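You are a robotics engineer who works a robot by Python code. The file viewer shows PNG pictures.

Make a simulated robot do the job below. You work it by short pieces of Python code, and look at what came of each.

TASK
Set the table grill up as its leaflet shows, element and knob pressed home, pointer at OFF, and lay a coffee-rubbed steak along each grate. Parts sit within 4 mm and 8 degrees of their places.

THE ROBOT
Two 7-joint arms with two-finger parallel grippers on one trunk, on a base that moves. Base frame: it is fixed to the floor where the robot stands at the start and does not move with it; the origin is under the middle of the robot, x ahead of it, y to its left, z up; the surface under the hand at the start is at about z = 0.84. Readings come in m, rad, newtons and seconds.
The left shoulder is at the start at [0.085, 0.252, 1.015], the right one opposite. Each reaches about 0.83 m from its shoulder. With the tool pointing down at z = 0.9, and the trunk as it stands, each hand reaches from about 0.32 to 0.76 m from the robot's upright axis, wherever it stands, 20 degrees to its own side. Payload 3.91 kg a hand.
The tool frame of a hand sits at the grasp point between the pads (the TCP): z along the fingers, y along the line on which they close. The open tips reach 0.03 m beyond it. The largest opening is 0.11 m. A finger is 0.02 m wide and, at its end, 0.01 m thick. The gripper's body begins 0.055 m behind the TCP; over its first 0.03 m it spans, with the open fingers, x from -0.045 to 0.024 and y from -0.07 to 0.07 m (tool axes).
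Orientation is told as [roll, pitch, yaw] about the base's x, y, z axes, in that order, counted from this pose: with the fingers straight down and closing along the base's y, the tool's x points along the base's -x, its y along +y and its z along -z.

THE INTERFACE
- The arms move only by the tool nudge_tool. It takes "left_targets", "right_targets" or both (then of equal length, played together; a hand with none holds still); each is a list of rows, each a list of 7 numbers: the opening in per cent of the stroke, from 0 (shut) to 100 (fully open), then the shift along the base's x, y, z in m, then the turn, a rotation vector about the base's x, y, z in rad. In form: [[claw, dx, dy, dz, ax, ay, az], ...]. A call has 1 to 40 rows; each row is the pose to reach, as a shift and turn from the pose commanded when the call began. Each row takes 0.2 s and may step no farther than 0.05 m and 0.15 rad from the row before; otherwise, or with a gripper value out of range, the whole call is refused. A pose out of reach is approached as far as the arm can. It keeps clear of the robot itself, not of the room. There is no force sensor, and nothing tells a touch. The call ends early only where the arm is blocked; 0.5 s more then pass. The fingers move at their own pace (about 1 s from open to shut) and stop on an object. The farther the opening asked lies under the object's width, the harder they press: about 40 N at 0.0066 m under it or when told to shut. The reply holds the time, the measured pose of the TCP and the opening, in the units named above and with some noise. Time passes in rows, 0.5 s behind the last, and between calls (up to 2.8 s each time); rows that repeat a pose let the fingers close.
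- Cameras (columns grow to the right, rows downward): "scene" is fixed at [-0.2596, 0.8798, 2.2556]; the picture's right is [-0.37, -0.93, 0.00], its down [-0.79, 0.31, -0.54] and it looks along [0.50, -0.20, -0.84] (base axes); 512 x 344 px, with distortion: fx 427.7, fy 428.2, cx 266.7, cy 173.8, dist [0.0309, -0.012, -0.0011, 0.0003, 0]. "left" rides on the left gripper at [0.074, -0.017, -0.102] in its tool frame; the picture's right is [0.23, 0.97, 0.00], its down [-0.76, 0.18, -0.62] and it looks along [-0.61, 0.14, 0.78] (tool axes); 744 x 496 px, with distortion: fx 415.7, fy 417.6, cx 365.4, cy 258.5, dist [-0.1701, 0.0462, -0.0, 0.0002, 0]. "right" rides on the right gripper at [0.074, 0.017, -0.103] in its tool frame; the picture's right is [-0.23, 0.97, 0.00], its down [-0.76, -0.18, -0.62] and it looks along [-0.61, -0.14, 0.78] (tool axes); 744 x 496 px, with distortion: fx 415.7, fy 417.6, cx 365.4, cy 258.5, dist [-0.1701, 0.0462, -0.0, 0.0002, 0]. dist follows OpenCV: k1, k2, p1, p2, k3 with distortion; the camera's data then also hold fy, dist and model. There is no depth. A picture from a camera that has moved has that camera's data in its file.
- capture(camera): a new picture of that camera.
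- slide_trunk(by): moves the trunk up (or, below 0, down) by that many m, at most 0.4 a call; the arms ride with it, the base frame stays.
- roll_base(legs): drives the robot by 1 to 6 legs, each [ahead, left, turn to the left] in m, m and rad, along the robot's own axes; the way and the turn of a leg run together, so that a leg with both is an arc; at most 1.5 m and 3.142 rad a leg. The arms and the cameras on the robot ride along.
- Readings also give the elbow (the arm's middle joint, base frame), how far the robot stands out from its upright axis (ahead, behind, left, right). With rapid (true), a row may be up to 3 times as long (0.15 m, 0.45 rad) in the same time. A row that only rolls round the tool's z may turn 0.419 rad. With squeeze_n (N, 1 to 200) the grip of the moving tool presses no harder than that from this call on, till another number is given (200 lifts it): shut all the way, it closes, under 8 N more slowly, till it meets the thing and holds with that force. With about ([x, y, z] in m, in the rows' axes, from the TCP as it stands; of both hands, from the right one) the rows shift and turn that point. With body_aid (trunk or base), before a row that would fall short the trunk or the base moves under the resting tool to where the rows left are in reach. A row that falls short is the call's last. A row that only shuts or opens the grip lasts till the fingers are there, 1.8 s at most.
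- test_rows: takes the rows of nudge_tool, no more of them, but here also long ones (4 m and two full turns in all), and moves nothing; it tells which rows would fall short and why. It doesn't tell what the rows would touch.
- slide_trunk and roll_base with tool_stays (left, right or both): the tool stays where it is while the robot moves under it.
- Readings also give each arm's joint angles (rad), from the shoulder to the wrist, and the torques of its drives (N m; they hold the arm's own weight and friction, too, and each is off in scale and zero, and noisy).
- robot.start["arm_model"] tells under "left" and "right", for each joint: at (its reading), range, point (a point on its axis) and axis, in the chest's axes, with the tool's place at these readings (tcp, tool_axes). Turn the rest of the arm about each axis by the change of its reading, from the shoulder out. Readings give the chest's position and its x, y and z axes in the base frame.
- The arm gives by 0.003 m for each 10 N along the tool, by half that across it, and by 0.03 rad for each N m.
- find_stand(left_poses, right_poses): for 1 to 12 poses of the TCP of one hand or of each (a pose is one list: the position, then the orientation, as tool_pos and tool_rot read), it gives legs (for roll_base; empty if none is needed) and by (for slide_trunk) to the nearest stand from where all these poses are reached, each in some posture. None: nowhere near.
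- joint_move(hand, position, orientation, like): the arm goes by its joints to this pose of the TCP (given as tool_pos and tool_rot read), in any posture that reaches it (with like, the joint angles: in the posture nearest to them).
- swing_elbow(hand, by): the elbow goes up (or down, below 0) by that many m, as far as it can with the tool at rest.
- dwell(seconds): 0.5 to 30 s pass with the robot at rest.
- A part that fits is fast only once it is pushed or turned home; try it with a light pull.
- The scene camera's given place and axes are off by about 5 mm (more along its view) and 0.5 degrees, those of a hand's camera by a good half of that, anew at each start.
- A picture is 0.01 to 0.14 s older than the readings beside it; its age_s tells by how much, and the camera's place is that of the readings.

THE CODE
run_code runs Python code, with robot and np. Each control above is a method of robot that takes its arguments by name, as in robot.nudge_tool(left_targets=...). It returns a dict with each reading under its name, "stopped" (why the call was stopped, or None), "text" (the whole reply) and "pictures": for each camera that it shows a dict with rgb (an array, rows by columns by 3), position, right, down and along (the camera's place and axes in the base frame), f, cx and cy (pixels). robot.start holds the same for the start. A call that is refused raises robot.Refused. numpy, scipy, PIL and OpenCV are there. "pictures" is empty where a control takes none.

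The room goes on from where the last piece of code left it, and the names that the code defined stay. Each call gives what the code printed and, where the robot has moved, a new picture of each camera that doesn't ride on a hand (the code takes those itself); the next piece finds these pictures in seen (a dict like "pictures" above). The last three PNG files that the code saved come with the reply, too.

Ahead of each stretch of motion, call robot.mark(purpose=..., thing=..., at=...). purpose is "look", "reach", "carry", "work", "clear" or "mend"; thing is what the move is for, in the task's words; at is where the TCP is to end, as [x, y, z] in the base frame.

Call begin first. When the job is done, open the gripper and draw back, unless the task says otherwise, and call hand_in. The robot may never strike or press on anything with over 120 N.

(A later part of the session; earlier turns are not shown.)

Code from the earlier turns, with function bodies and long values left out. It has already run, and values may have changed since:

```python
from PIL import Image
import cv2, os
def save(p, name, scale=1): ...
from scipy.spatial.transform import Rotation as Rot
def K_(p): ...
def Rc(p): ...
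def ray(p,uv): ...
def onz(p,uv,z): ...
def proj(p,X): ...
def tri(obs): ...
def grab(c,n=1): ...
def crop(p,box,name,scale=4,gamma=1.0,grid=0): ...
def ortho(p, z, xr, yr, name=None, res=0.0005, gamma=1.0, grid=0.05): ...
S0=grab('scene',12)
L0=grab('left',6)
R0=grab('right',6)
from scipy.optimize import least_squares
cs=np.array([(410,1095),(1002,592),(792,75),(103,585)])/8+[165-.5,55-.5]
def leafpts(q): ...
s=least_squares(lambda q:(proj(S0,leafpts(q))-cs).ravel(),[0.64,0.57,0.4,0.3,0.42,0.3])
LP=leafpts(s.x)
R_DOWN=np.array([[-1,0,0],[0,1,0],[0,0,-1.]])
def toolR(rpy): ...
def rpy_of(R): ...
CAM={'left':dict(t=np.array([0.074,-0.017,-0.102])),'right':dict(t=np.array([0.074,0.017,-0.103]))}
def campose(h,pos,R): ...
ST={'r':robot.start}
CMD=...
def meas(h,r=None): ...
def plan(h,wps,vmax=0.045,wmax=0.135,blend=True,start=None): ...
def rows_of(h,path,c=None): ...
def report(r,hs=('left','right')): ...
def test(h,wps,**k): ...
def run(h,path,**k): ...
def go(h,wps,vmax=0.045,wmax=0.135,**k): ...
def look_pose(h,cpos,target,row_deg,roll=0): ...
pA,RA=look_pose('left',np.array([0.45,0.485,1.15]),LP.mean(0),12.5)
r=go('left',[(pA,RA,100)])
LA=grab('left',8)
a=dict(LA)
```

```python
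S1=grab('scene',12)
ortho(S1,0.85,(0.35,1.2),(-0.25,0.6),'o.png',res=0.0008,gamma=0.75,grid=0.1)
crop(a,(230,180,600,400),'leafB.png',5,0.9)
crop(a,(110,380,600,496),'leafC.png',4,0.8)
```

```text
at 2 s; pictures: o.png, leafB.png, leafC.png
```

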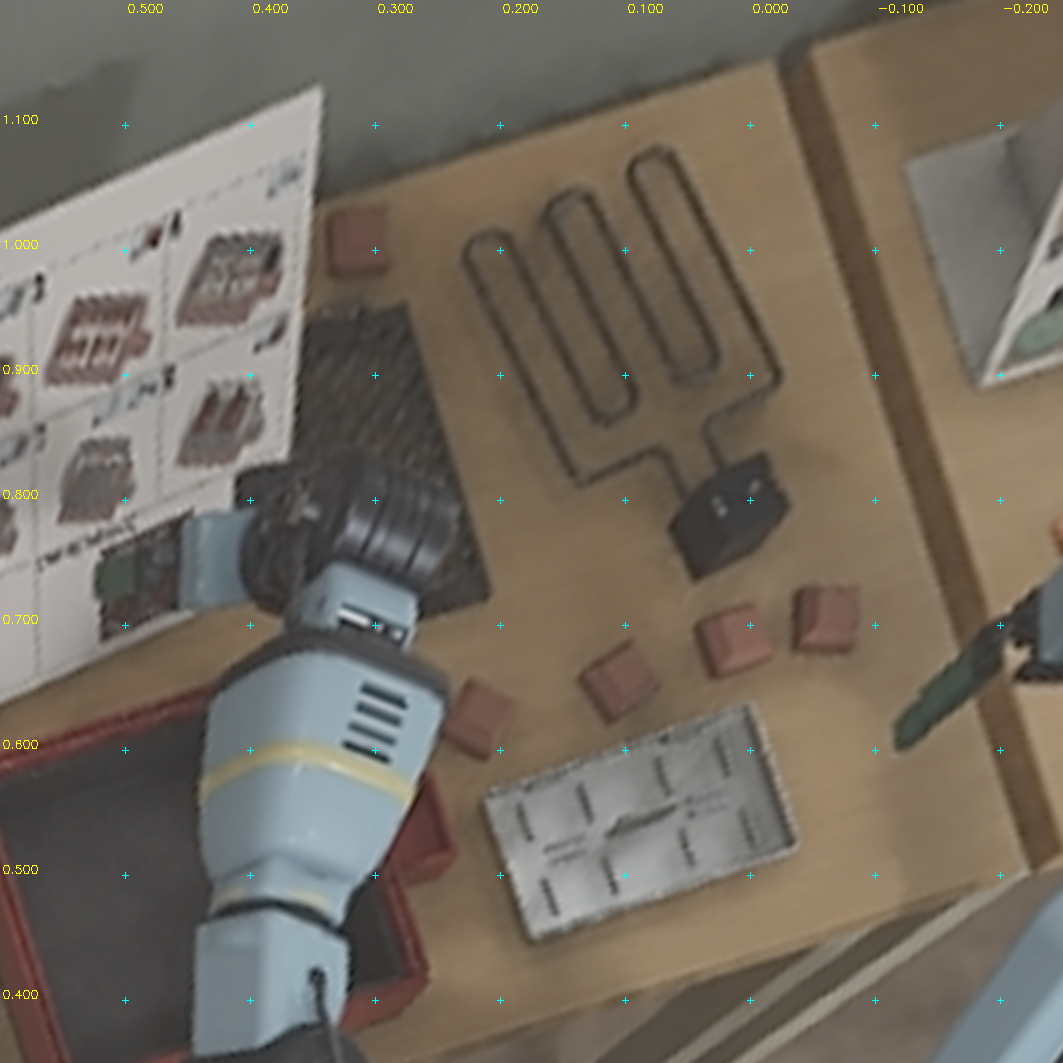

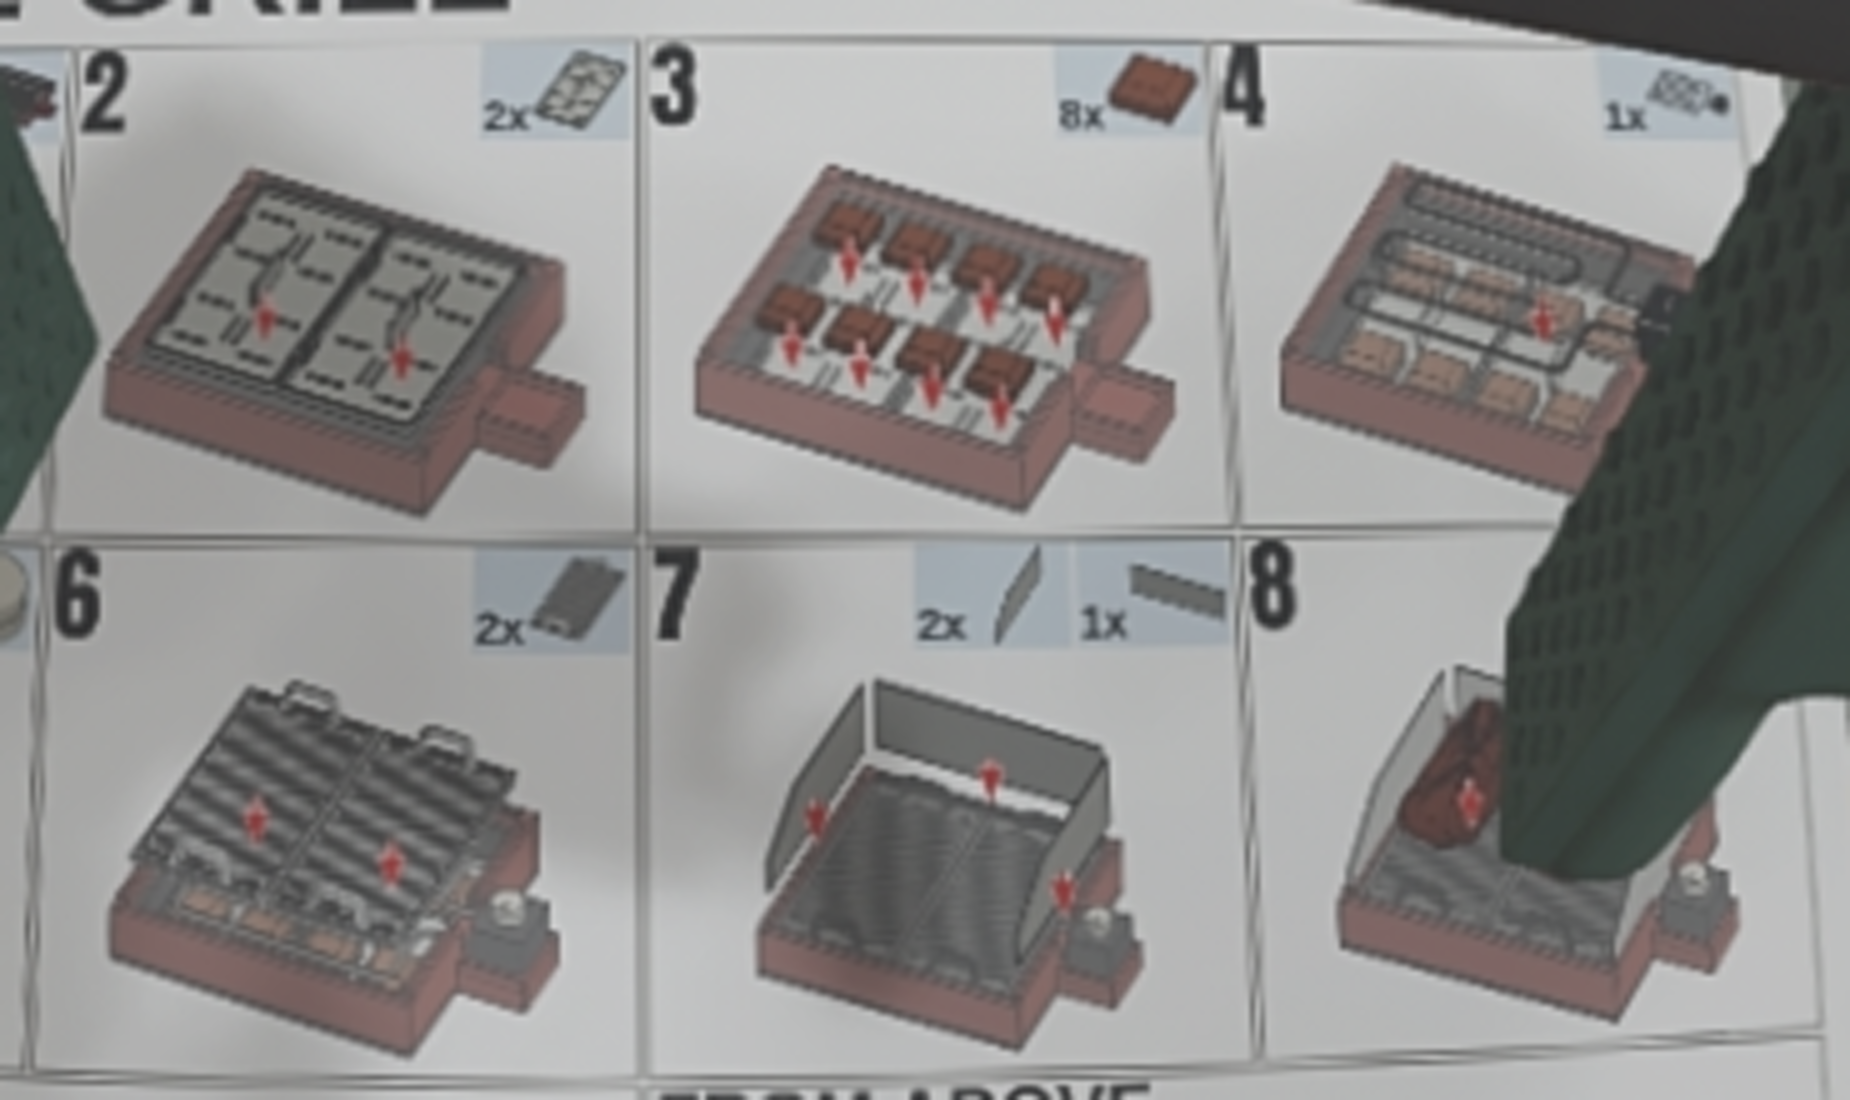

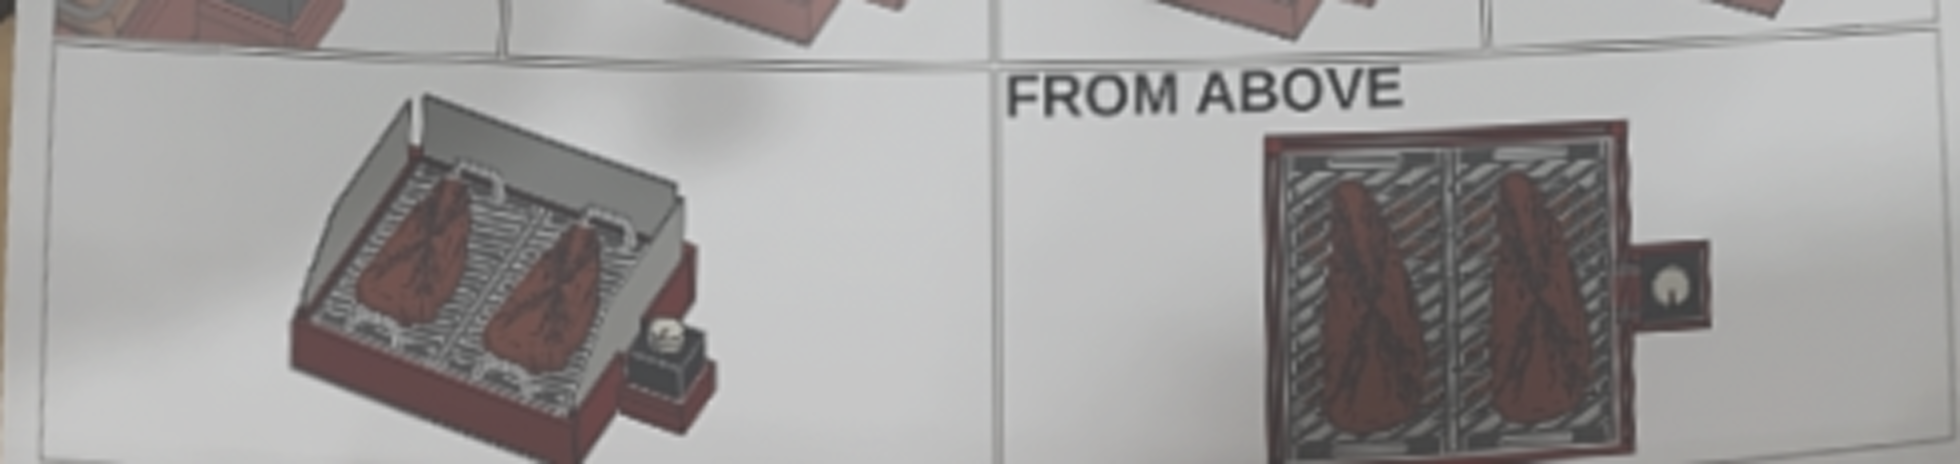

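```python
AM=robot.start['arm_model']
def fk_chest(h,q,allpts=False):
    m=AM[h]; T=np.eye(4); pts=[]; axs=[]
    for i in range(7):
        a=np.array(m['axis'][i]); a=a/np.linalg.norm(a); p=np.array(m['point'][i])
        pts.append(T[:3,:3]@p+T[:3,3]); axs.append(T[:3,:3]@a)
        Ri=Rot.from_rotvec(a*(q[i]-m['at'][i])).as_matrix(); Ti=np.eye(4); Ti[:3,:3]=Ri; Ti[:3,3]=p-Ri@p
        T=T@Ti
    tcp=T[:3,:3]@np.array(m['tcp'])+T[:3,3]; R=T[:3,:3]@np.array(m['tool_axes']).T
    return (tcp,R,np.array(pts),np.array(axs)) if allpts else (tcp,R)
def chest(r=None):
    r=r or ST['r']; return np.array(r['chest position']),np.array(r['chest axes']).T
def fk(h,q,ch=None):
    c,C=ch or chest(); t,R,pts,axs=fk_chest(h,q,True); return c+C@t,C@R,c+pts@C.T,axs@C.T
for h in ('left','right'):
    t,R,pts,axs=fk(h,ST['r'][h+'_joint angles']); print(t,ST['r'][h+'_tool_pos'],rpy_of(R)); print(pts, np.linalg.norm(np.diff(np.vstack([pts,t]),axis=0),axis=1))
TH=np.radians(17.5)
def uv2xy(u,v,z=None):
    x=u*np.cos(TH)-v*np.sin(TH); y=u*np.sin(TH)+v*np.cos(TH)
    return np.array([x,y]) if z is None else np.array([x,y,z])
def xy2uv(p): return np.array([p[0]*np.cos(TH)+p[1]*np.sin(TH),-p[0]*np.sin(TH)+p[1]*np.cos(TH)]+list(p[2:]))
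def P6(u,v,z,yaw=0,pitch=0): return uv2xy(u,v,z).tolist()+[0,pitch,TH+yaw]
for nm,kw in dict(
  trays=dict(left_poses=[P6(.6,.57,.89),P6(.61,.37,.89),P6(.61,.37,1.0)],right_poses=[P6(.55,-.06,.89,-1.57),P6(.61,.24,.89),P6(.61,.24,1.0),P6(.66,-.24,.87)]),
  farR=dict(right_poses=[P6(1.056,-0.01,.87),P6(.55,.24,.89)]),
  farL=dict(left_poses=[P6(1.05,.54,.87),P6(.55,.37,.89)]),
  steak=dict(left_poses=[P6(.65,.79,.87,1.57),P6(.61,.37,.93)]),
  ).items():
    r=robot.find_stand(**kw); print(nm,r['text'])
print(ST['r']['text'])
```

```text
[0.5583 0.5336 1.106 ] [0.558, 0.5323, 1.1065] [ 0.1531 -0.5673  0.1265]
[[0.0847 0.183  1.0146]
 [0.0847 0.253  1.0146]
 [0.0996 0.3366 1.0671]
 [0.163  0.524  1.1937]
 [0.26   0.5312 1.2268]
 [0.4618 0.4921 1.2645]
 [0.4898 0.5041 1.2186]] [0.07   0.0998 0.2349 0.1027 0.2089 0.0551 0.135 ]
[0.43   0.0403 1.1633] [0.4306, 0.0392, 1.1649] [-0.0005 -0.0003  0.0001]
[[ 0.0847 -0.181   1.0147]
 [ 0.0847 -0.251   1.0147]
 [ 0.1671 -0.2509  1.071 ]
 [ 0.3546 -0.2221  1.2094]
 [ 0.3956 -0.1455  1.2644]
 [ 0.4299  0.0404  1.3534]
 [ 0.43    0.0403  1.2983]] [0.07   0.0998 0.2349 0.1029 0.2089 0.0551 0.135 ]
trays legs: [[0.15, 0.225, 0.0], [0.0, 0.0, 0.262]]
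by: 0.0
farR legs: [[0.3, 0.15, 0.0], [0.0, 0.0, 1.047]]
by: 0.2
farL legs: [[0.15, 0.525, 0.0], [0.0, 0.0, -0.524]]
by: 0.2
steak legs: [[0.15, 0.225, 0.0]]
by: 0.0
t: 1.5
left_tool_pos: [0.558, 0.5323, 1.1065]
left_tool_rot: [0.15, -0.566, 0.127]
left_gripper_width: 0.1099
left_joint angles: [0.333, 2.149, 0.489, 1.489, 1.787, -1.267, 0.384]
left_joint torques: [10.91, 12.8, 7.22, -3.26, -0.22, 0.54, -0.16]
left_elbow: [0.1631, 0.5252, 1.1968]
right_tool_pos: [0.4306, 0.0392, 1.1649]
right_tool_rot: [0.001, -0.002, 0.002]
right_gripper_width: 0.11
right_joint angles: [2.78, 0.0, -1.288, 1.185, -1.068, 2.011, -1.754]
right_joint torques: [15.7, 4.31, 5.97, -2.25, -0.02, -0.29, -0.19]
right_elbow: [0.3567, -0.2239, 1.2113]
left joints allow a turn about the tool's z of: [3.316, -2.793]
trunk travel left (down, up): [-0.275, 0.239]
robot x, y, heading: [0.0046, 0.0003, -0.002]
stands out: [0.595, 0.319, 0.604, 0.313]
chest position: [0.0683, 0.001, 1.0261]
chest axes: [[0.82, 0.0, -0.5723], [0.0, 1.0, -0.0001], [0.5723, 0.0001, 0.82]]
at 2 s; pictures: scene
```

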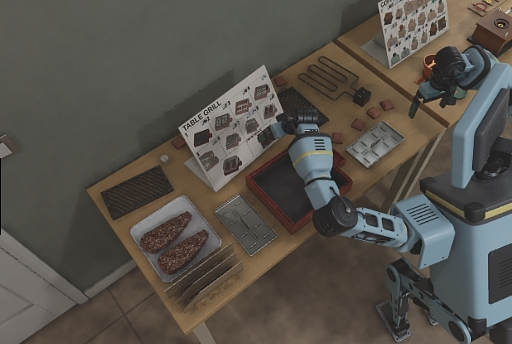

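```python
def RZ(a): return Rot.from_euler('z',a).as_matrix()
def TR(yaw=0,pitch=0,roll=0): return toolR([roll,pitch,TH+yaw])
LIM={h:np.array(AM[h]['range']) for h in AM}
def ik(h,p,R,q0,ch,iters=80,center=0.02):
    q=np.array(q0,float); lo,hi=LIM[h][:,0]+0.02,LIM[h][:,1]-0.02; mid=(lo+hi)/2; half=(hi-lo)/2
    for it in range(iters):
        t,Rr,pts,axs=fk(h,q,ch)
        e=np.r_[p-t,0.3*Rot.from_matrix(R@Rr.T).as_rotvec()]
        J=np.vstack([np.cross(axs,t-pts).T,0.3*axs.T])
        Jp=J.T@np.linalg.inv(J@J.T+1e-4*np.eye(6))
        g=-((q-mid)/half)**7*center*10 if it<iters-15 else np.zeros(7)
        dq=Jp@e+(np.eye(7)-Jp@J)@g
        n=np.abs(dq).max()
        if n>0.3: dq*=0.3/n
        q=np.clip(q+dq,lo,hi)
    t,Rr,pts,axs=fk(h,q,ch)
    err=np.linalg.norm(np.r_[p-t,0.3*Rot.from_matrix(R@Rr.T).as_rotvec()])
    marg=np.min(np.minimum(q-LIM[h][:,0],LIM[h][:,1]-q))
    return q,err,marg,pts
def chest_at(u,v,yaw=0,cx=0.064,cz=1.026,pitch=0.609):
    Rb=RZ(TH+yaw); return uv2xy(u,v,0)+Rb@np.array([cx,0,cz]), Rb@Rot.from_euler('y',pitch).as_matrix()
poses={'left':[('trayL',.6,.57,.89,0),('trayL put',.61,.37,.89,0),('up',.61,.37,1.0,0),('briq put near',.55,.40,.88,-90),('briq put near',.55,.40,.88,90),('steak',.65,.79,.88,-90),('steak put',.6,.37,.94,0),('shield',.47,.81,.93,-90),('shield',.47,.81,1.05,-90),('sh put',.61,.16,1.0,0),('sh back',.745,.3,1.0,-90),('knob put',.61,.11,.96,0)],
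 'right':[('trayR',.55,-.06,.89,-90),('trayR',.55,-.06,.89,90),('put',.61,.24,.89,0),('up',.61,.24,1.0,0),('briq',.66,-.24,.88,90),('briq',.66,.05,.88,90),('briq put near',.55,.2,.88,90),('briq put near up',.55,.2,1.0,90),('briq put near',.55,.2,.88,-90),('briq put far',.67,.4,.88,90),('elem',.76,-.2,.89,0),('elem put',.61,.11,.9,80)]}
seeds={'left':[np.array(ST['r']['left_joint angles']),np.array([1.8,0.8,1.0,1.4,1,1.2,1.]),np.array([1.8,0.8,1.0,1.4,-1.5,-1.2,0.])],'right':[np.array(ST['r']['right_joint angles']),np.array([0.5,2.2,-0.5,1.5,-2.3,-1.9,0])]}
for ch,nm in ((chest_at(.17,.3),'now'),(chest_at(.22,.3,cx=0.03,cz=1.18,pitch=0.25),'up')):
  print(nm)
  for h in poses:
    for n,u,v,z,yaw in poses[h]:
        s=''
        for q0 in seeds[h][:2]:
            q,err,m,pts=ik(h,uv2xy(u,v,z),TR(np.radians(yaw)),q0,ch,iters=50)
            s+=' | %s e%.3f m%.2f ez%.2f'%(np.round(q,1),err,m,pts[3][2])
        print(h[0],n,yaw,s)
```

```text
now
l trayL 0  | [-0.2  2.2  0.9  2.2  1.9 -1.3  1. ] e0.000 m0.36 ez1.15 | [ 1.7 -0.4  0.6  2.2  1.5  2.   1.8] e0.241 m0.02 ez0.88
l trayL put 0  | [-0.7  2.5  1.5  2.   1.8 -1.5  1.5] e0.061 m0.02 ez1.09 | [ 1.5 -0.4 -0.   2.   1.3  2.   2.2] e0.423 m0.02 ez0.83
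l up 0  | [-0.5  2.5  1.5  1.8  2.1 -1.6  1.4] e0.070 m0.02 ez1.15 | [ 1.9 -0.4  0.2  1.8  0.8  2.   1.8] e0.452 m0.02 ez0.96
l briq put near -90  | [-0.6  2.5  1.4  2.2  1.8 -1.4  0. ] e0.012 m0.02 ez1.11 | [ 1.3 -0.4 -0.2  2.1  1.1  2.   0.5] e0.420 m0.02 ez0.80
l briq put near 90  | [-0.3  2.5  1.1  2.2  2.  -1.2  3. ] e0.031 m0.02 ez1.17 | [ 1.5 -0.4 -0.   1.9  0.9  2.   3. ] e0.447 m0.02 ez0.85
l steak -90  | [ 0.   2.   0.5  1.7  1.9 -1.4 -1.3] e0.000 m0.59 ez1.12 | [ 2.4 -0.3  1.6  1.7  1.4  1.5  0.2] e0.000 m0.13 ez1.08
l steak put 0  | [-0.6  2.5  1.5  2.   1.9 -1.5  1.5] e0.060 m0.02 ez1.12 | [ 1.7 -0.4  0.   1.9  1.   2.   1.9] e0.455 m0.02 ez0.89
l shield -90  | [-0.6  1.3  1.7  2.2  1.7 -2.  -1.2] e0.000 m0.05 ez1.00 | [ 2.4 -0.2  1.4  2.2  1.2  1.6 -0.4] e0.000 m0.21 ez1.11
l shield -90  | [ 0.5  1.5  0.9  1.9  1.9 -2.  -1.1] e0.132 m0.02 ez1.03 | [ 2.6 -0.2  1.2  2.   1.   1.8 -0.3] e0.000 m0.22 ez1.16
l sh put 0  | [-0.5  2.5  1.6  1.6  2.  -1.5  1.7] e0.326 m0.02 ez1.15 | [ 2.8 -0.4 -1.7  0.1 -1.8  1.9 -3. ] e0.380 m0.02 ez1.18
l sh back -90  | [-0.6  2.5  1.5  1.3  1.9 -1.7 -0.4] e0.239 m0.02 ez1.12 | [ 2.  -0.4  0.5  1.5  1.5  2.   1. ] e0.457 m0.02 ez0.98
l knob put 0  | [-0.6  2.5  1.5  1.7  1.9 -1.5  1.8] e0.387 m0.02 ez1.12 | [ 2.5 -0.4 -1.5  1.  -1.3  1.7 -1.7] e0.000 m0.04 ez1.11
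r trayR -90  | [ 2.3  1.4 -1.5  2.3 -1.4  1.7 -0.7] e0.000 m0.24 ez1.03 | [ 0.3  2.5 -0.3  2.2 -2.8 -0.7  1.2] e0.237 m0.02 ez1.27
r trayR 90  | [ 1.9  1.4 -1.   2.3 -1.4  1.8 -3. ] e0.250 m0.02 ez1.00 | [ 0.3  2.5 -0.3  2.2 -2.8 -0.7 -1.9] e0.237 m0.02 ez1.27
r put 0  | [ 2.4  0.4 -1.6  1.9 -1.4  1.5 -1.6] e0.000 m0.46 ez1.08 | [ 0.1  2.5  0.4  2.  -2.8 -0.7  0.4] e0.339 m0.02 ez1.25
r up 0  | [ 2.6  0.4 -1.5  1.8 -1.2  1.7 -1.7] e0.000 m0.32 ez1.14 | [ 0.3  2.5  0.4  1.8 -2.8 -1.1  0.4] e0.327 m0.02 ez1.28
r briq 90  | [ 2.1  1.3 -1.3  1.5 -1.6  1.7 -3. ] e0.461 m0.02 ez1.02 | [-0.1  2.5 -0.6  1.6 -2.8 -0.9 -2.3] e0.147 m0.02 ez1.21
r briq 90  | [ 2.1  0.9 -1.3  1.9 -1.5  1.8 -3. ] e0.208 m0.02 ez1.01 | [ 0.1  2.5 -0.   1.9 -2.8 -0.8 -1.6] e0.267 m0.02 ez1.24
r briq put near 90  | [ 2.2  0.6 -1.4  2.2 -1.4  1.7 -3. ] e0.022 m0.02 ez1.03 | [ 0.3  2.5  0.3  2.2 -2.8 -0.7 -1.2] e0.308 m0.02 ez1.27
r briq put near up 90  | [ 2.3  0.5 -1.1  2.1 -1.2  2.  -3. ] e0.011 m0.02 ez1.06 | [ 0.5  2.5  0.4  2.  -2.8 -1.1 -1.1] e0.293 m0.02 ez1.29
r briq put near -90  | [ 2.4  0.6 -1.6  2.2 -1.4  1.5  0.1] e0.000 m0.30 ez1.08 | [ 0.3  2.5  0.3  2.2 -2.8 -0.7  1.9] e0.307 m0.02 ez1.27
r briq put far 90  | [ 2.2 -0.1 -1.5  1.3 -1.5  1.7 -3. ] e0.109 m0.02 ez1.04 | [-0.1  2.5  0.5  1.7 -2.8 -0.7 -1. ] e0.464 m0.02 ez1.22
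r elem 0  | [ 2.3  1.  -1.6  1.1 -1.5  1.7 -3. ] e0.003 m0.02 ez1.04 | [-0.2  2.5 -0.4  1.2 -2.8 -1.  -0.5] e0.174 m0.02 ez1.17
r elem put 80  | [ 2.1  0.8 -1.2  2.1 -1.5  1.8 -3. ] e0.073 m0.02 ez1.01 | [ 0.2  2.5  0.1  2.  -2.8 -0.8 -1.3] e0.285 m0.02 ez1.26
up
l trayL 0  | [-0.8  2.3  0.6  2.2  1.5 -0.9  1.2] e0.000 m0.25 ez1.27 | [ 0.7 -0.4  0.5  2.2  2.2  2.   2.2] e0.166 m0.02 ez0.90
l trayL put 0  | [-1.1  2.5  1.1  2.   1.5 -1.2  1.6] e0.101 m0.02 ez1.22 | [ 0.5 -0.4 -0.2  2.   2.4  2.   3. ] e0.153 m0.02 ez0.88
l up 0  | [-1.1  2.5  1.4  2.1  1.7 -1.4  1.6] e0.060 m0.02 ez1.23 | [ 0.8 -0.4 -0.1  2.1  1.6  2.   2.4] e0.371 m0.02 ez0.94
l briq put near -90  | [-1.1  2.5  1.1  2.2  1.4 -1.1  0.2] e0.063 m0.02 ez1.22 | [ 0.3 -0.4 -0.3  2.3  2.4  2.   1.3] e0.151 m0.02 ez0.87
l briq put near 90  | [-1.1  2.5  1.1  2.2  1.4 -1.2  3. ] e0.107 m0.02 ez1.22 | [ 0.6 -0.4  0.1  2.1  1.6  2.   3. ] e0.437 m0.02 ez0.90
l steak -90  | [ 0.8  1.3 -0.7  1.7  1.3 -1.5 -1.2] e0.000 m0.47 ez1.09 | [ 1.9 -0.2  2.   1.7  1.6  1.2  0.1] e0.000 m0.18 ez1.18
l steak put 0  | [-1.1  2.5  1.3  2.1  1.6 -1.3  1.6] e0.074 m0.02 ez1.22 | [ 0.6 -0.4 -0.2  2.1  2.1  2.   2.7] e0.260 m0.02 ez0.89
l shield -90  | [-0.7  1.1  1.   2.2  1.3 -1.7 -1.3] e0.000 m0.26 ez1.08 | [ 2.1 -0.1  1.9  2.2  1.6  1.2 -0.6] e0.000 m0.26 ez1.24
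l shield -90  | [-0.8  1.2  1.4  2.2  1.6 -1.9 -1.2] e0.000 m0.07 ez1.13 | [ 2.2 -0.2  1.6  2.2  1.3  1.3 -0.5] e0.000 m0.24 ez1.30
l sh put 0  | [-1.1  2.5  1.5  1.8  1.7 -1.4  1.9] e0.334 m0.02 ez1.23 | [ 1.5 -0.3 -0.6  0.4 -0.2  1.9 -0. ] e0.847 m0.09 ez1.09
l sh back -90  | [-1.1  2.5  1.4  1.5  1.7 -1.4 -0.3] e0.215 m0.02 ez1.23 | [ 1.1 -0.4 -0.1  1.4  2.6  2.   1.7] e0.179 m0.02 ez1.00
l knob put 0  | [-1.1  2.5  1.4  1.8  1.6 -1.3  2. ] e0.404 m0.02 ez1.23 | [ 1.4 -0.3 -0.6  0.4 -0.2  1.9  0.1] e0.894 m0.09 ez1.07
r trayR -90  | [ 1.7  1.4 -1.7  2.3 -1.8  1.3 -0.7] e0.000 m0.21 ez1.16 | [-0.5  2.5 -0.3  2.3 -2.4 -0.   0.5] e0.121 m0.02 ez1.35
r trayR 90  | [ 1.7  1.4 -1.8  2.3 -1.8  1.3 -3. ] e0.245 m0.02 ez1.16 | [-0.5  2.5 -0.3  2.3 -2.6 -0.  -2.4] e0.118 m0.02 ez1.35
r put 0  | [ 1.8  0.4 -1.8  2.  -1.7  1.3 -1.6] e0.000 m0.54 ez1.15 | [-0.6  2.5  0.3  2.1 -2.7 -0.1  0. ] e0.326 m0.02 ez1.33
r up 0  | [ 2.   0.4 -1.7  2.  -1.4  1.4 -1.6] e0.000 m0.49 ez1.23 | [-0.3  2.5  0.3  2.1 -2.8 -0.5  0.4] e0.340 m0.02 ez1.40
r briq 90  | [ 1.6  1.4 -1.6  1.6 -1.6  1.3 -3. ] e0.456 m0.02 ez1.15 | [-0.7  2.5 -0.4  1.6 -2.8 -0.5 -2.4] e0.073 m0.02 ez1.30
r briq 90  | [ 2.   0.9 -2.1  2.  -1.6  1.1 -3. ] e0.188 m0.02 ez1.20 | [-0.7  2.5 -0.   2.  -2.8 -0.2 -1.7] e0.239 m0.02 ez1.32
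r briq put near 90  | [ 1.9  0.5 -2.   2.2 -1.8  1.2 -2.9] e0.000 m0.05 ez1.19 | [-1.1  2.5  0.9  2.2 -1.7  1.  -2.9] e0.074 m0.02 ez1.23
r briq put near up 90  | [ 1.9  0.6 -1.6  2.3 -1.5  1.5 -3. ] e0.006 m0.02 ez1.20 | [-0.2  2.5  0.3  2.3 -2.8 -0.5 -1.3] e0.305 m0.02 ez1.42
r briq put near -90  | [ 1.8  0.5 -1.9  2.2 -1.8  1.3  0.2] e0.000 m0.28 ez1.16 | [-1.1  2.5  1.1  2.2 -1.8  1.1  0.2] e0.063 m0.02 ez1.22
r briq put far 90  | [ 1.8 -0.1 -1.8  1.3 -1.6  1.3 -3. ] e0.092 m0.02 ez1.15 | [-0.7  2.5  0.4  1.9 -2.8 -0.1 -1.1] e0.488 m0.02 ez1.31
r elem 0  | [ 1.7  1.  -1.6  1.2 -1.6  1.4 -3. ] e0.000 m0.04 ez1.14 | [-0.9  2.5 -0.3  1.3 -2.8 -0.7 -0.6] e0.138 m0.02 ez1.27
r elem put 80  | [ 2.   0.8 -2.1  2.2 -1.7  1.2 -3. ] e0.053 m0.02 ez1.21 | [-0.6  2.5  0.1  2.2 -2.8 -0.2 -1.4] e0.247 m0.02 ez1.34
at 2 s; pictures: none, as the robot has not moved
```

```python
def sync(r):
    ST['r']=r
    for h in ('left','right'):
        p,R=meas(h,r); CMD[h]['p']=p; CMD[h]['R']=R
def leg_to(u,v,yaw=0):
    x,y,h=ST['r']['robot x, y, heading']; T=uv2xy(u,v); d=RZ(-h)[:2,:2]@(T-[x,y]); th=TH+yaw-h
    if abs(th)>1e-4:
        V=np.array([[np.sin(th),-(1-np.cos(th))],[1-np.cos(th),np.sin(th)]])/th; d=np.linalg.solve(V,d)
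    return [float(d[0]),float(d[1]),float(th)]
def base_uv():
    x,y,h=ST['r']['robot x, y, heading']; return np.r_[xy2uv([x,y]),np.degrees(h-TH)]
VIEWS={}
def shot(h,name,n=4):
    p=grab(h,n); p['hand']=h
    if h!='scene':
        p['tp'],p['tR']=meas(h)
    VIEWS[name]=p; return p
for nm,p,h in (('L0',L0,'left'),('R0',R0,'right'),('LA',LA,'left')):
    p['hand']=h; VIEWS[nm]=p
leg=leg_to(0.19,0.30); print(leg)
robot.mark(purpose='reach',thing='left tray',at=uv2xy(0.745,0.83,1.107).tolist())
r=robot.roll_base(legs=[leg]); sync(r); print(r['text']); print(base_uv())
L1=shot('left','L1',6); R1=shot('right','R1',6)
def show(p,name,scale=2,flip=True,gamma=0.85):
    im=p['rgb'][::-1,::-1] if flip else p['rgb']
    im=((im/255.)**gamma*255).astype(np.uint8)
    Image.fromarray(cv2.resize(im,None,fx=scale,fy=scale,interpolation=cv2.INTER_CUBIC)).save(name)
show(L1,'l.png',flip=False); show(R1,'r.png',flip=False)
```

```text
[0.13777562319394912, 0.32723973909008036, 0.30743261909900765]
t: 5.3
left_tool_pos: [0.458, 1.0211, 1.105]
left_tool_rot: [0.151, -0.569, 0.435]
left_gripper_width: 0.1099
left_joint angles: [0.335, 2.147, 0.489, 1.491, 1.785, -1.265, 0.386]
left_joint torques: [9.97, 13.03, 7.31, -3.12, -0.12, 0.49, -0.14]
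left_elbow: [0.0845, 0.8921, 1.1953]
right_tool_pos: [0.4821, 0.5128, 1.1639]
right_tool_rot: [0.0, 0.0, 0.306]
right_gripper_width: 0.11
right_joint angles: [2.78, 0.0, -1.288, 1.185, -1.068, 2.011, -1.754]
right_joint torques: [15.05, 5.01, 6.13, -1.96, -0.11, -0.25, -0.18]
right_elbow: [0.4923, 0.2384, 1.2103]
trunk travel left (down, up): [-0.275, 0.239]
robot x, y, heading: [0.0853, 0.3432, 0.308]
stands out: [0.595, 0.319, 0.604, 0.313]
chest position: [0.1499, 0.3661, 1.0263]
chest axes: [[0.7819, 0.2471, -0.5724], [-0.3014, 0.9535, -0.0002], [0.5457, 0.1727, 0.82]]
[0.1846 0.3017 0.1471]
at 5 s; pictures: scene, l.png, r.png
```

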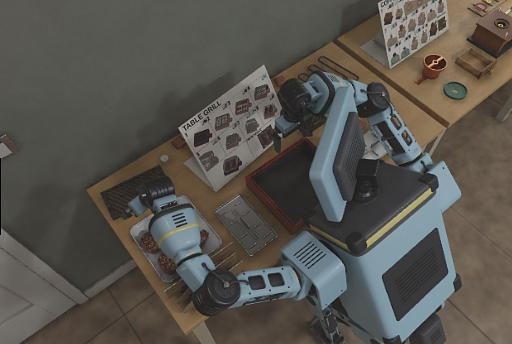

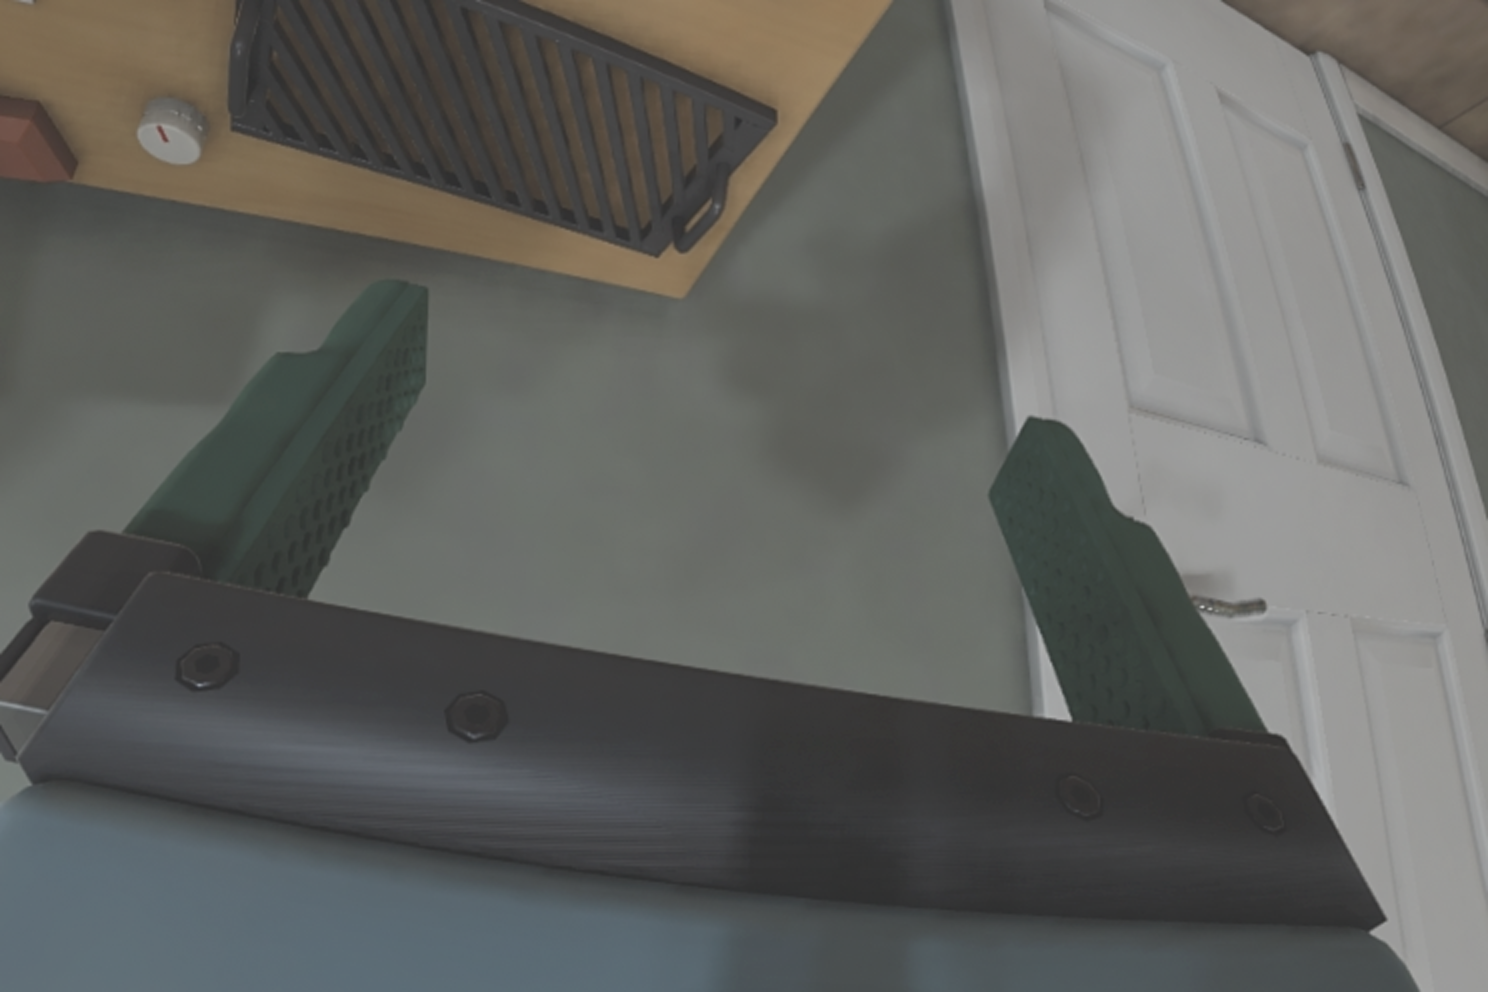

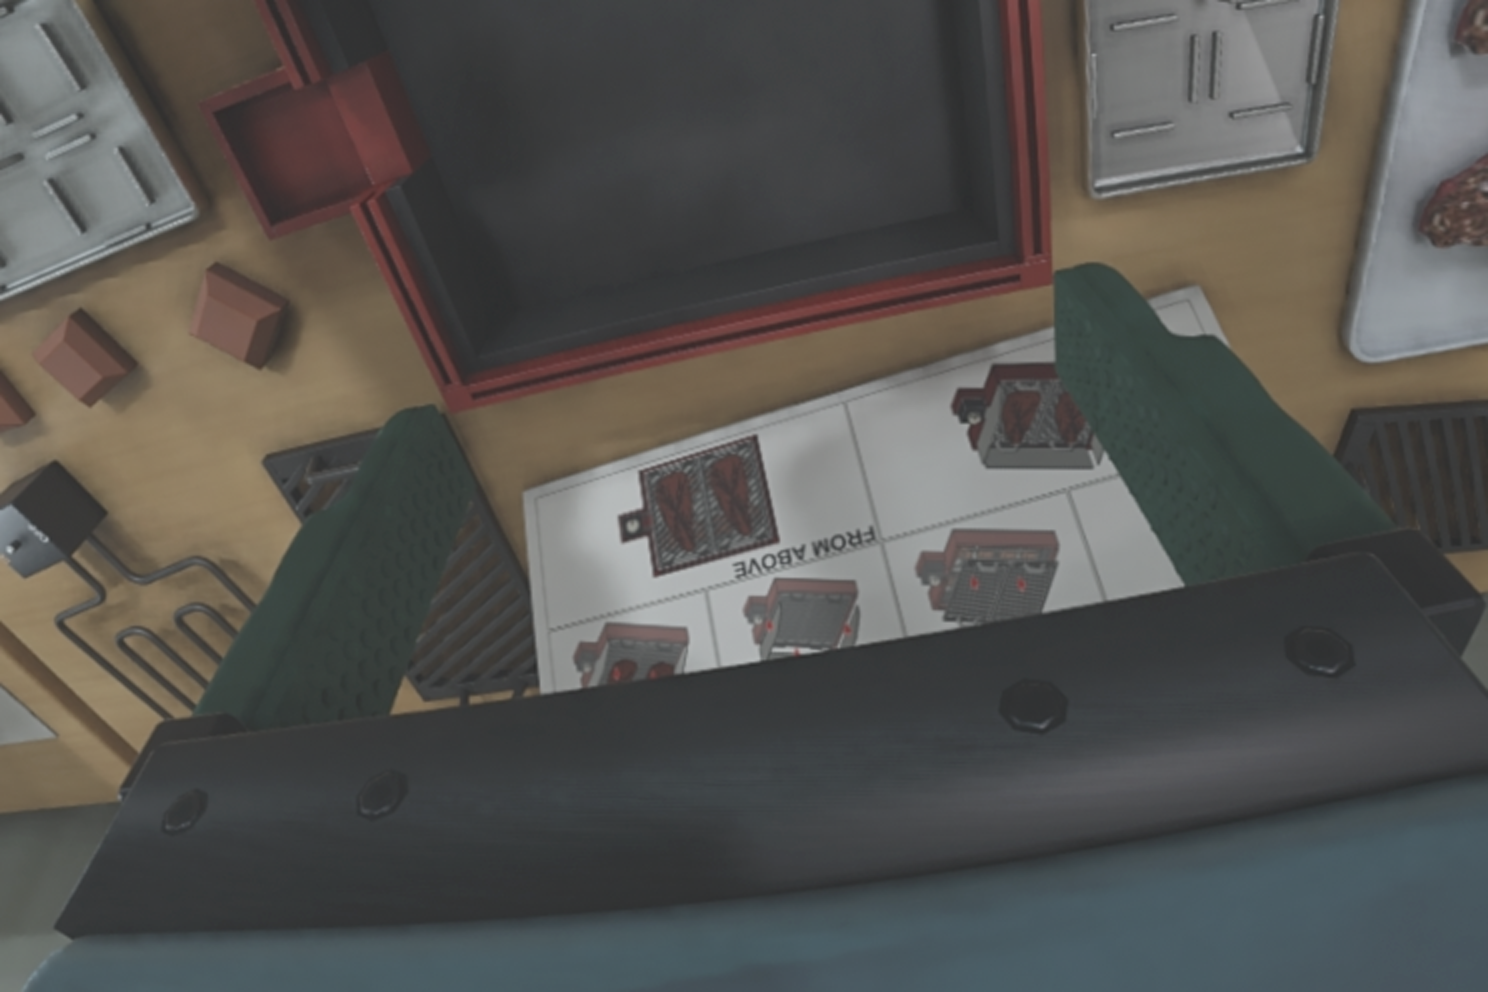

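```python
crop(L0,(190,0,400,270),'a.png',5,0.6,grid=20)
crop(R1,(85,0,295,215),'b.png',6,0.6,grid=20)
crop(R0,(590,0,744,210),'c.png',6,0.6,grid=20)
```

```text
at 5 s; pictures: a.png, b.png, c.png
```

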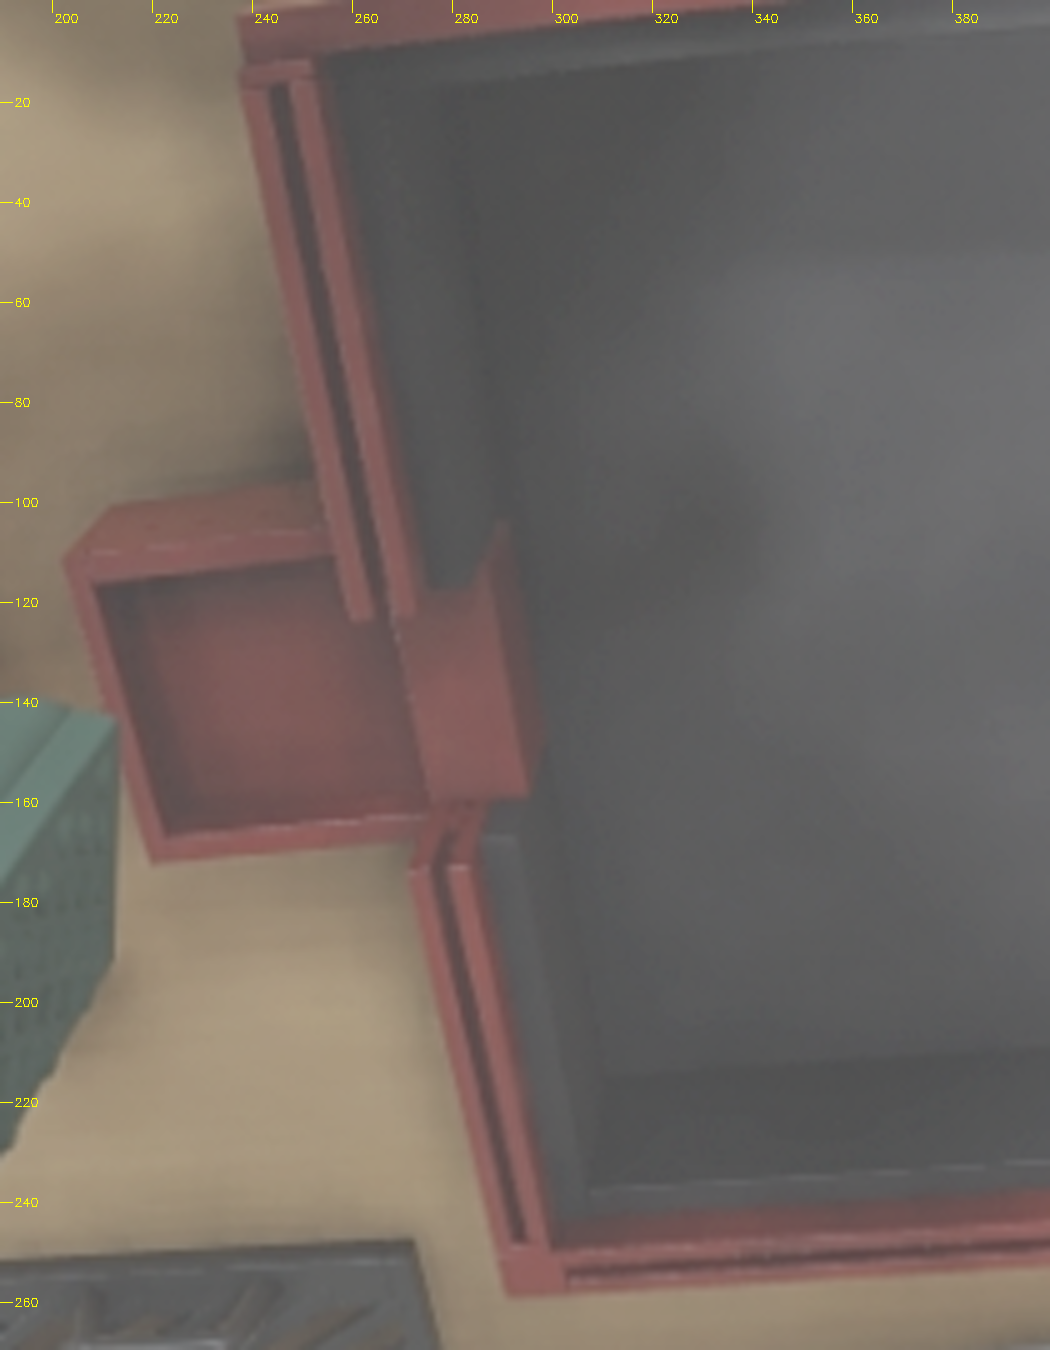

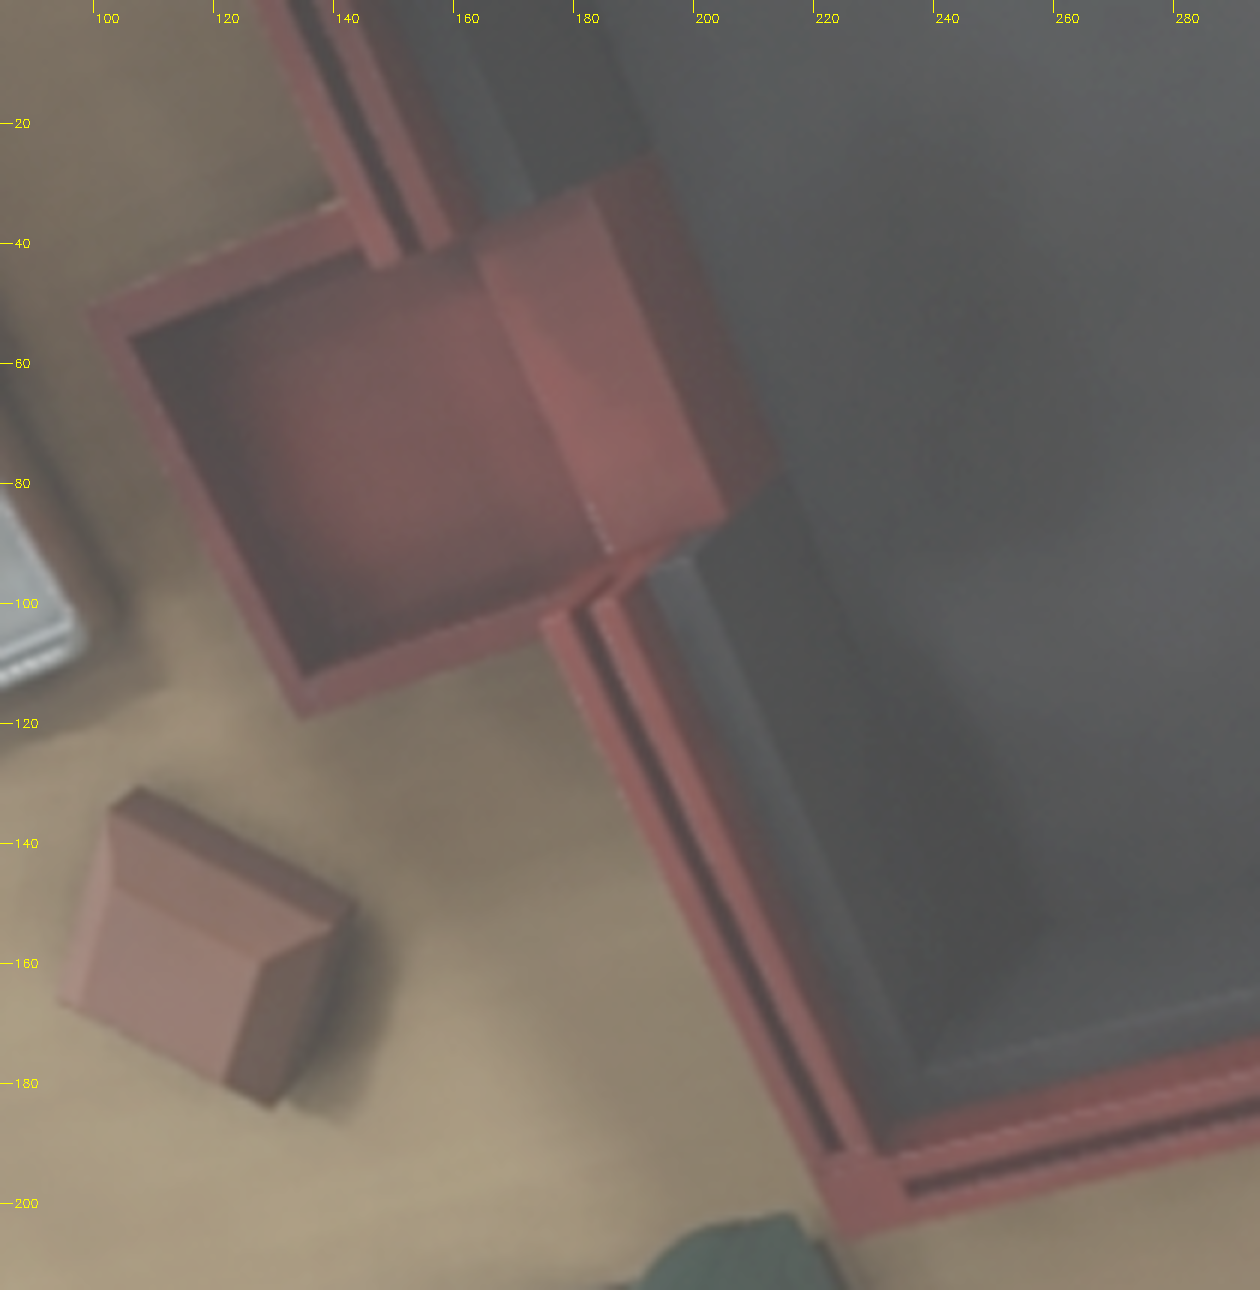

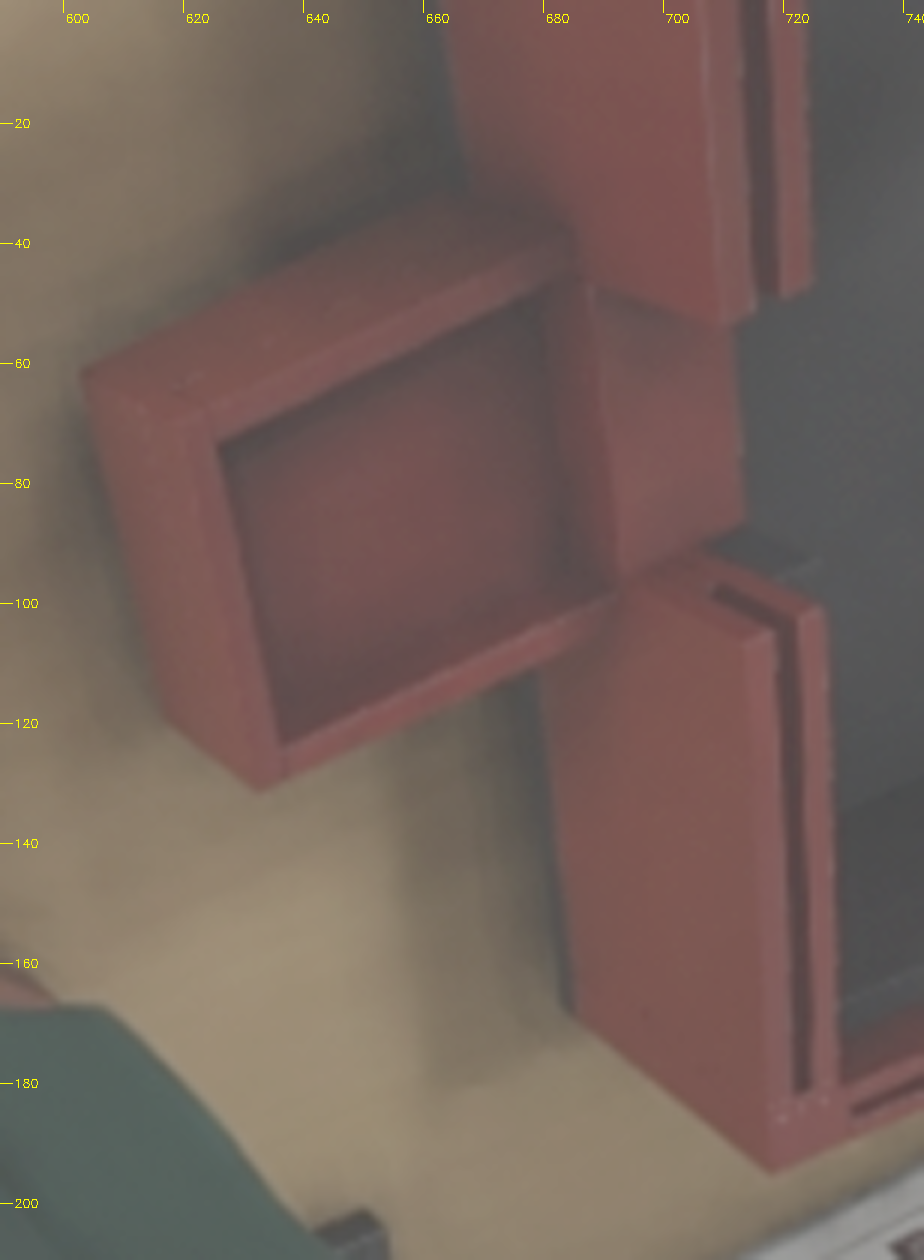

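```python
r=robot.capture(camera='left'); print([k for k in r.keys()])
p=r['pictures']['left']; tp,tR=meas('left'); print(tR.T@(p['position']-tp))
p=robot.capture(camera='right')['pictures']['right']; tp,tR=meas('right'); print(tR.T@(p['position']-tp))
ch=chest()
qn=np.array(ST['r']['left_joint angles'])
pre=uv2xy(0.585,0.565,1.02)
for seed in ([2.3,0.9,-1.5,2.1,1.7,-1.5,1.0],[2.0,1.2,-1.2,2.1,1.7,-1.5,1.0]):
    q,err,m,pts=ik('left',pre,TR(0),seed,ch); print(q,err,m,xy2uv(pts[3]))
for s in np.linspace(0,1,11):
    t,R,pts,_=fk('left',qn+(q-qn)*s,ch); print(round(s,1),xy2uv(t),np.degrees(rpy_of(R)),xy2uv(pts[3]))
for n,u,v,z,yaw in poses['left']:
    q2,err,m,pts=ik('left',uv2xy(u,v,z),TR(np.radians(yaw)),[2.3,0.9,-1.5,2.1,1.7,-1.5,1.0],ch,iters=50); print(n,yaw,np.round(q2,1),round(err,3),round(m,2),xy2uv(pts[3]))
```

```text
['stopped', 'text', 'taken', 'pictures']
[ 0.0722 -0.0165 -0.1048]
[ 0.0706  0.0174 -0.1045]
[ 2.6226  1.0096 -1.4377  2.0994  2.0482 -1.8744  1.1798] 2.6392159464742026e-16 0.13272318714930753 [0.4502 0.8221 1.105 ]
[ 2.6226  1.0096 -1.4377  2.0994  2.0482 -1.8744  1.1798] 2.403007271985941e-16 0.13271905105358495 [0.4502 0.8221 1.105 ]
0.0 [0.7426 0.8371 1.1065] [  8.6834 -32.7064  24.8528] [0.3469 0.8276 1.1935]
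0.1 [0.6919 0.8742 1.0877] [ -0.2298 -30.0504  37.4799] [0.3049 0.8501 1.1696]
0.2 [0.6556 0.8857 1.0557] [ -8.9737 -24.9122  46.5491] [0.2772 0.8678 1.1349]
0.3 [0.6363 0.8725 1.0205] [-16.3033 -18.3222  51.0229] [0.2665 0.8804 1.0953]
0.4 [0.6313 0.8385 0.9916] [-21.8312 -11.6475  51.0103] [0.2731 0.8875 1.0576]
0.5 [0.6339 0.7894 0.9749] [-25.3812  -6.0335  47.3177] [0.2949 0.889  1.0279]
0.6 [0.6366 0.7326 0.9715] [-26.5727  -2.1106  41.1307] [0.3277 0.8851 1.0113]
0.7 [0.6338 0.6758 0.9786] [-24.8537   0.0828  33.8189] [0.3658 0.876  1.0109]
0.8 [0.6231 0.6257 0.9914] [-19.7991   0.9299  26.7295] [0.403  0.8621 1.0277]
0.9 [0.6058 0.5877 1.0058] [-11.3758   0.8638  21.0116] [0.4329 0.8439 1.0602]
1.0 [0.585 0.565 1.02 ] [ 0.   0.  17.5] [0.4502 0.8221 1.105 ]
trayL 0 [ 2.4  1.1 -1.6  2.2  1.7 -1.7  1.1] 0.0 0.29 [0.4477 0.8366 1.0481]
trayL put 0 [ 2.4  0.5 -1.6  2.   1.8 -1.6  1.5] 0.0 0.45 [0.5742 0.6767 1.0791]
up 0 [ 2.6  0.4 -1.5  1.9  2.  -1.7  1.5] 0.0 0.3 [0.559  0.6697 1.1364]
briq put near -90 [ 2.4  0.6 -1.6  2.3  1.8 -1.5  0.1] 0.0 0.25 [0.5611 0.7085 1.0724]
briq put near 90 [ 2.9  0.4 -2.2  2.3  2.1 -1.   3. ] 0.028 0.02 [0.51   0.6586 1.2227]
steak -90 [ 2.2  1.4 -1.5  1.8  1.6 -1.7 -1.2] 0.0 0.29 [0.358  0.8782 1.0227]
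steak put 0 [ 2.5  0.5 -1.5  2.   1.9 -1.6  1.6] 0.0 0.39 [0.5673 0.6761 1.1066]
shield -90 [ 1.7  2.  -0.9  2.2  1.9 -1.6 -1.3] 0.0 0.3 [0.1679 0.8657 1.0893]
shield -90 [ 1.3  2.2 -0.4  2.   2.2 -1.8 -1.4] 0.0 0.24 [0.1722 0.8388 1.1641]
sh put 0 [ 2.6 -0.2 -1.5  1.3  1.9 -1.7  1.5] 0.0 0.2 [0.5637 0.4613 1.1413]
sh back -90 [ 2.5  0.1 -1.6  1.2  1.9 -1.7 -0.5] 0.0 0.28 [0.5818 0.5557 1.1332]
knob put 0 [ 2.5 -0.4 -1.5  1.1  1.9 -1.7  1.5] 0.0 0.04 [0.5531 0.4115 1.1157]
at 5 s; pictures: none, as the robot has not moved
```

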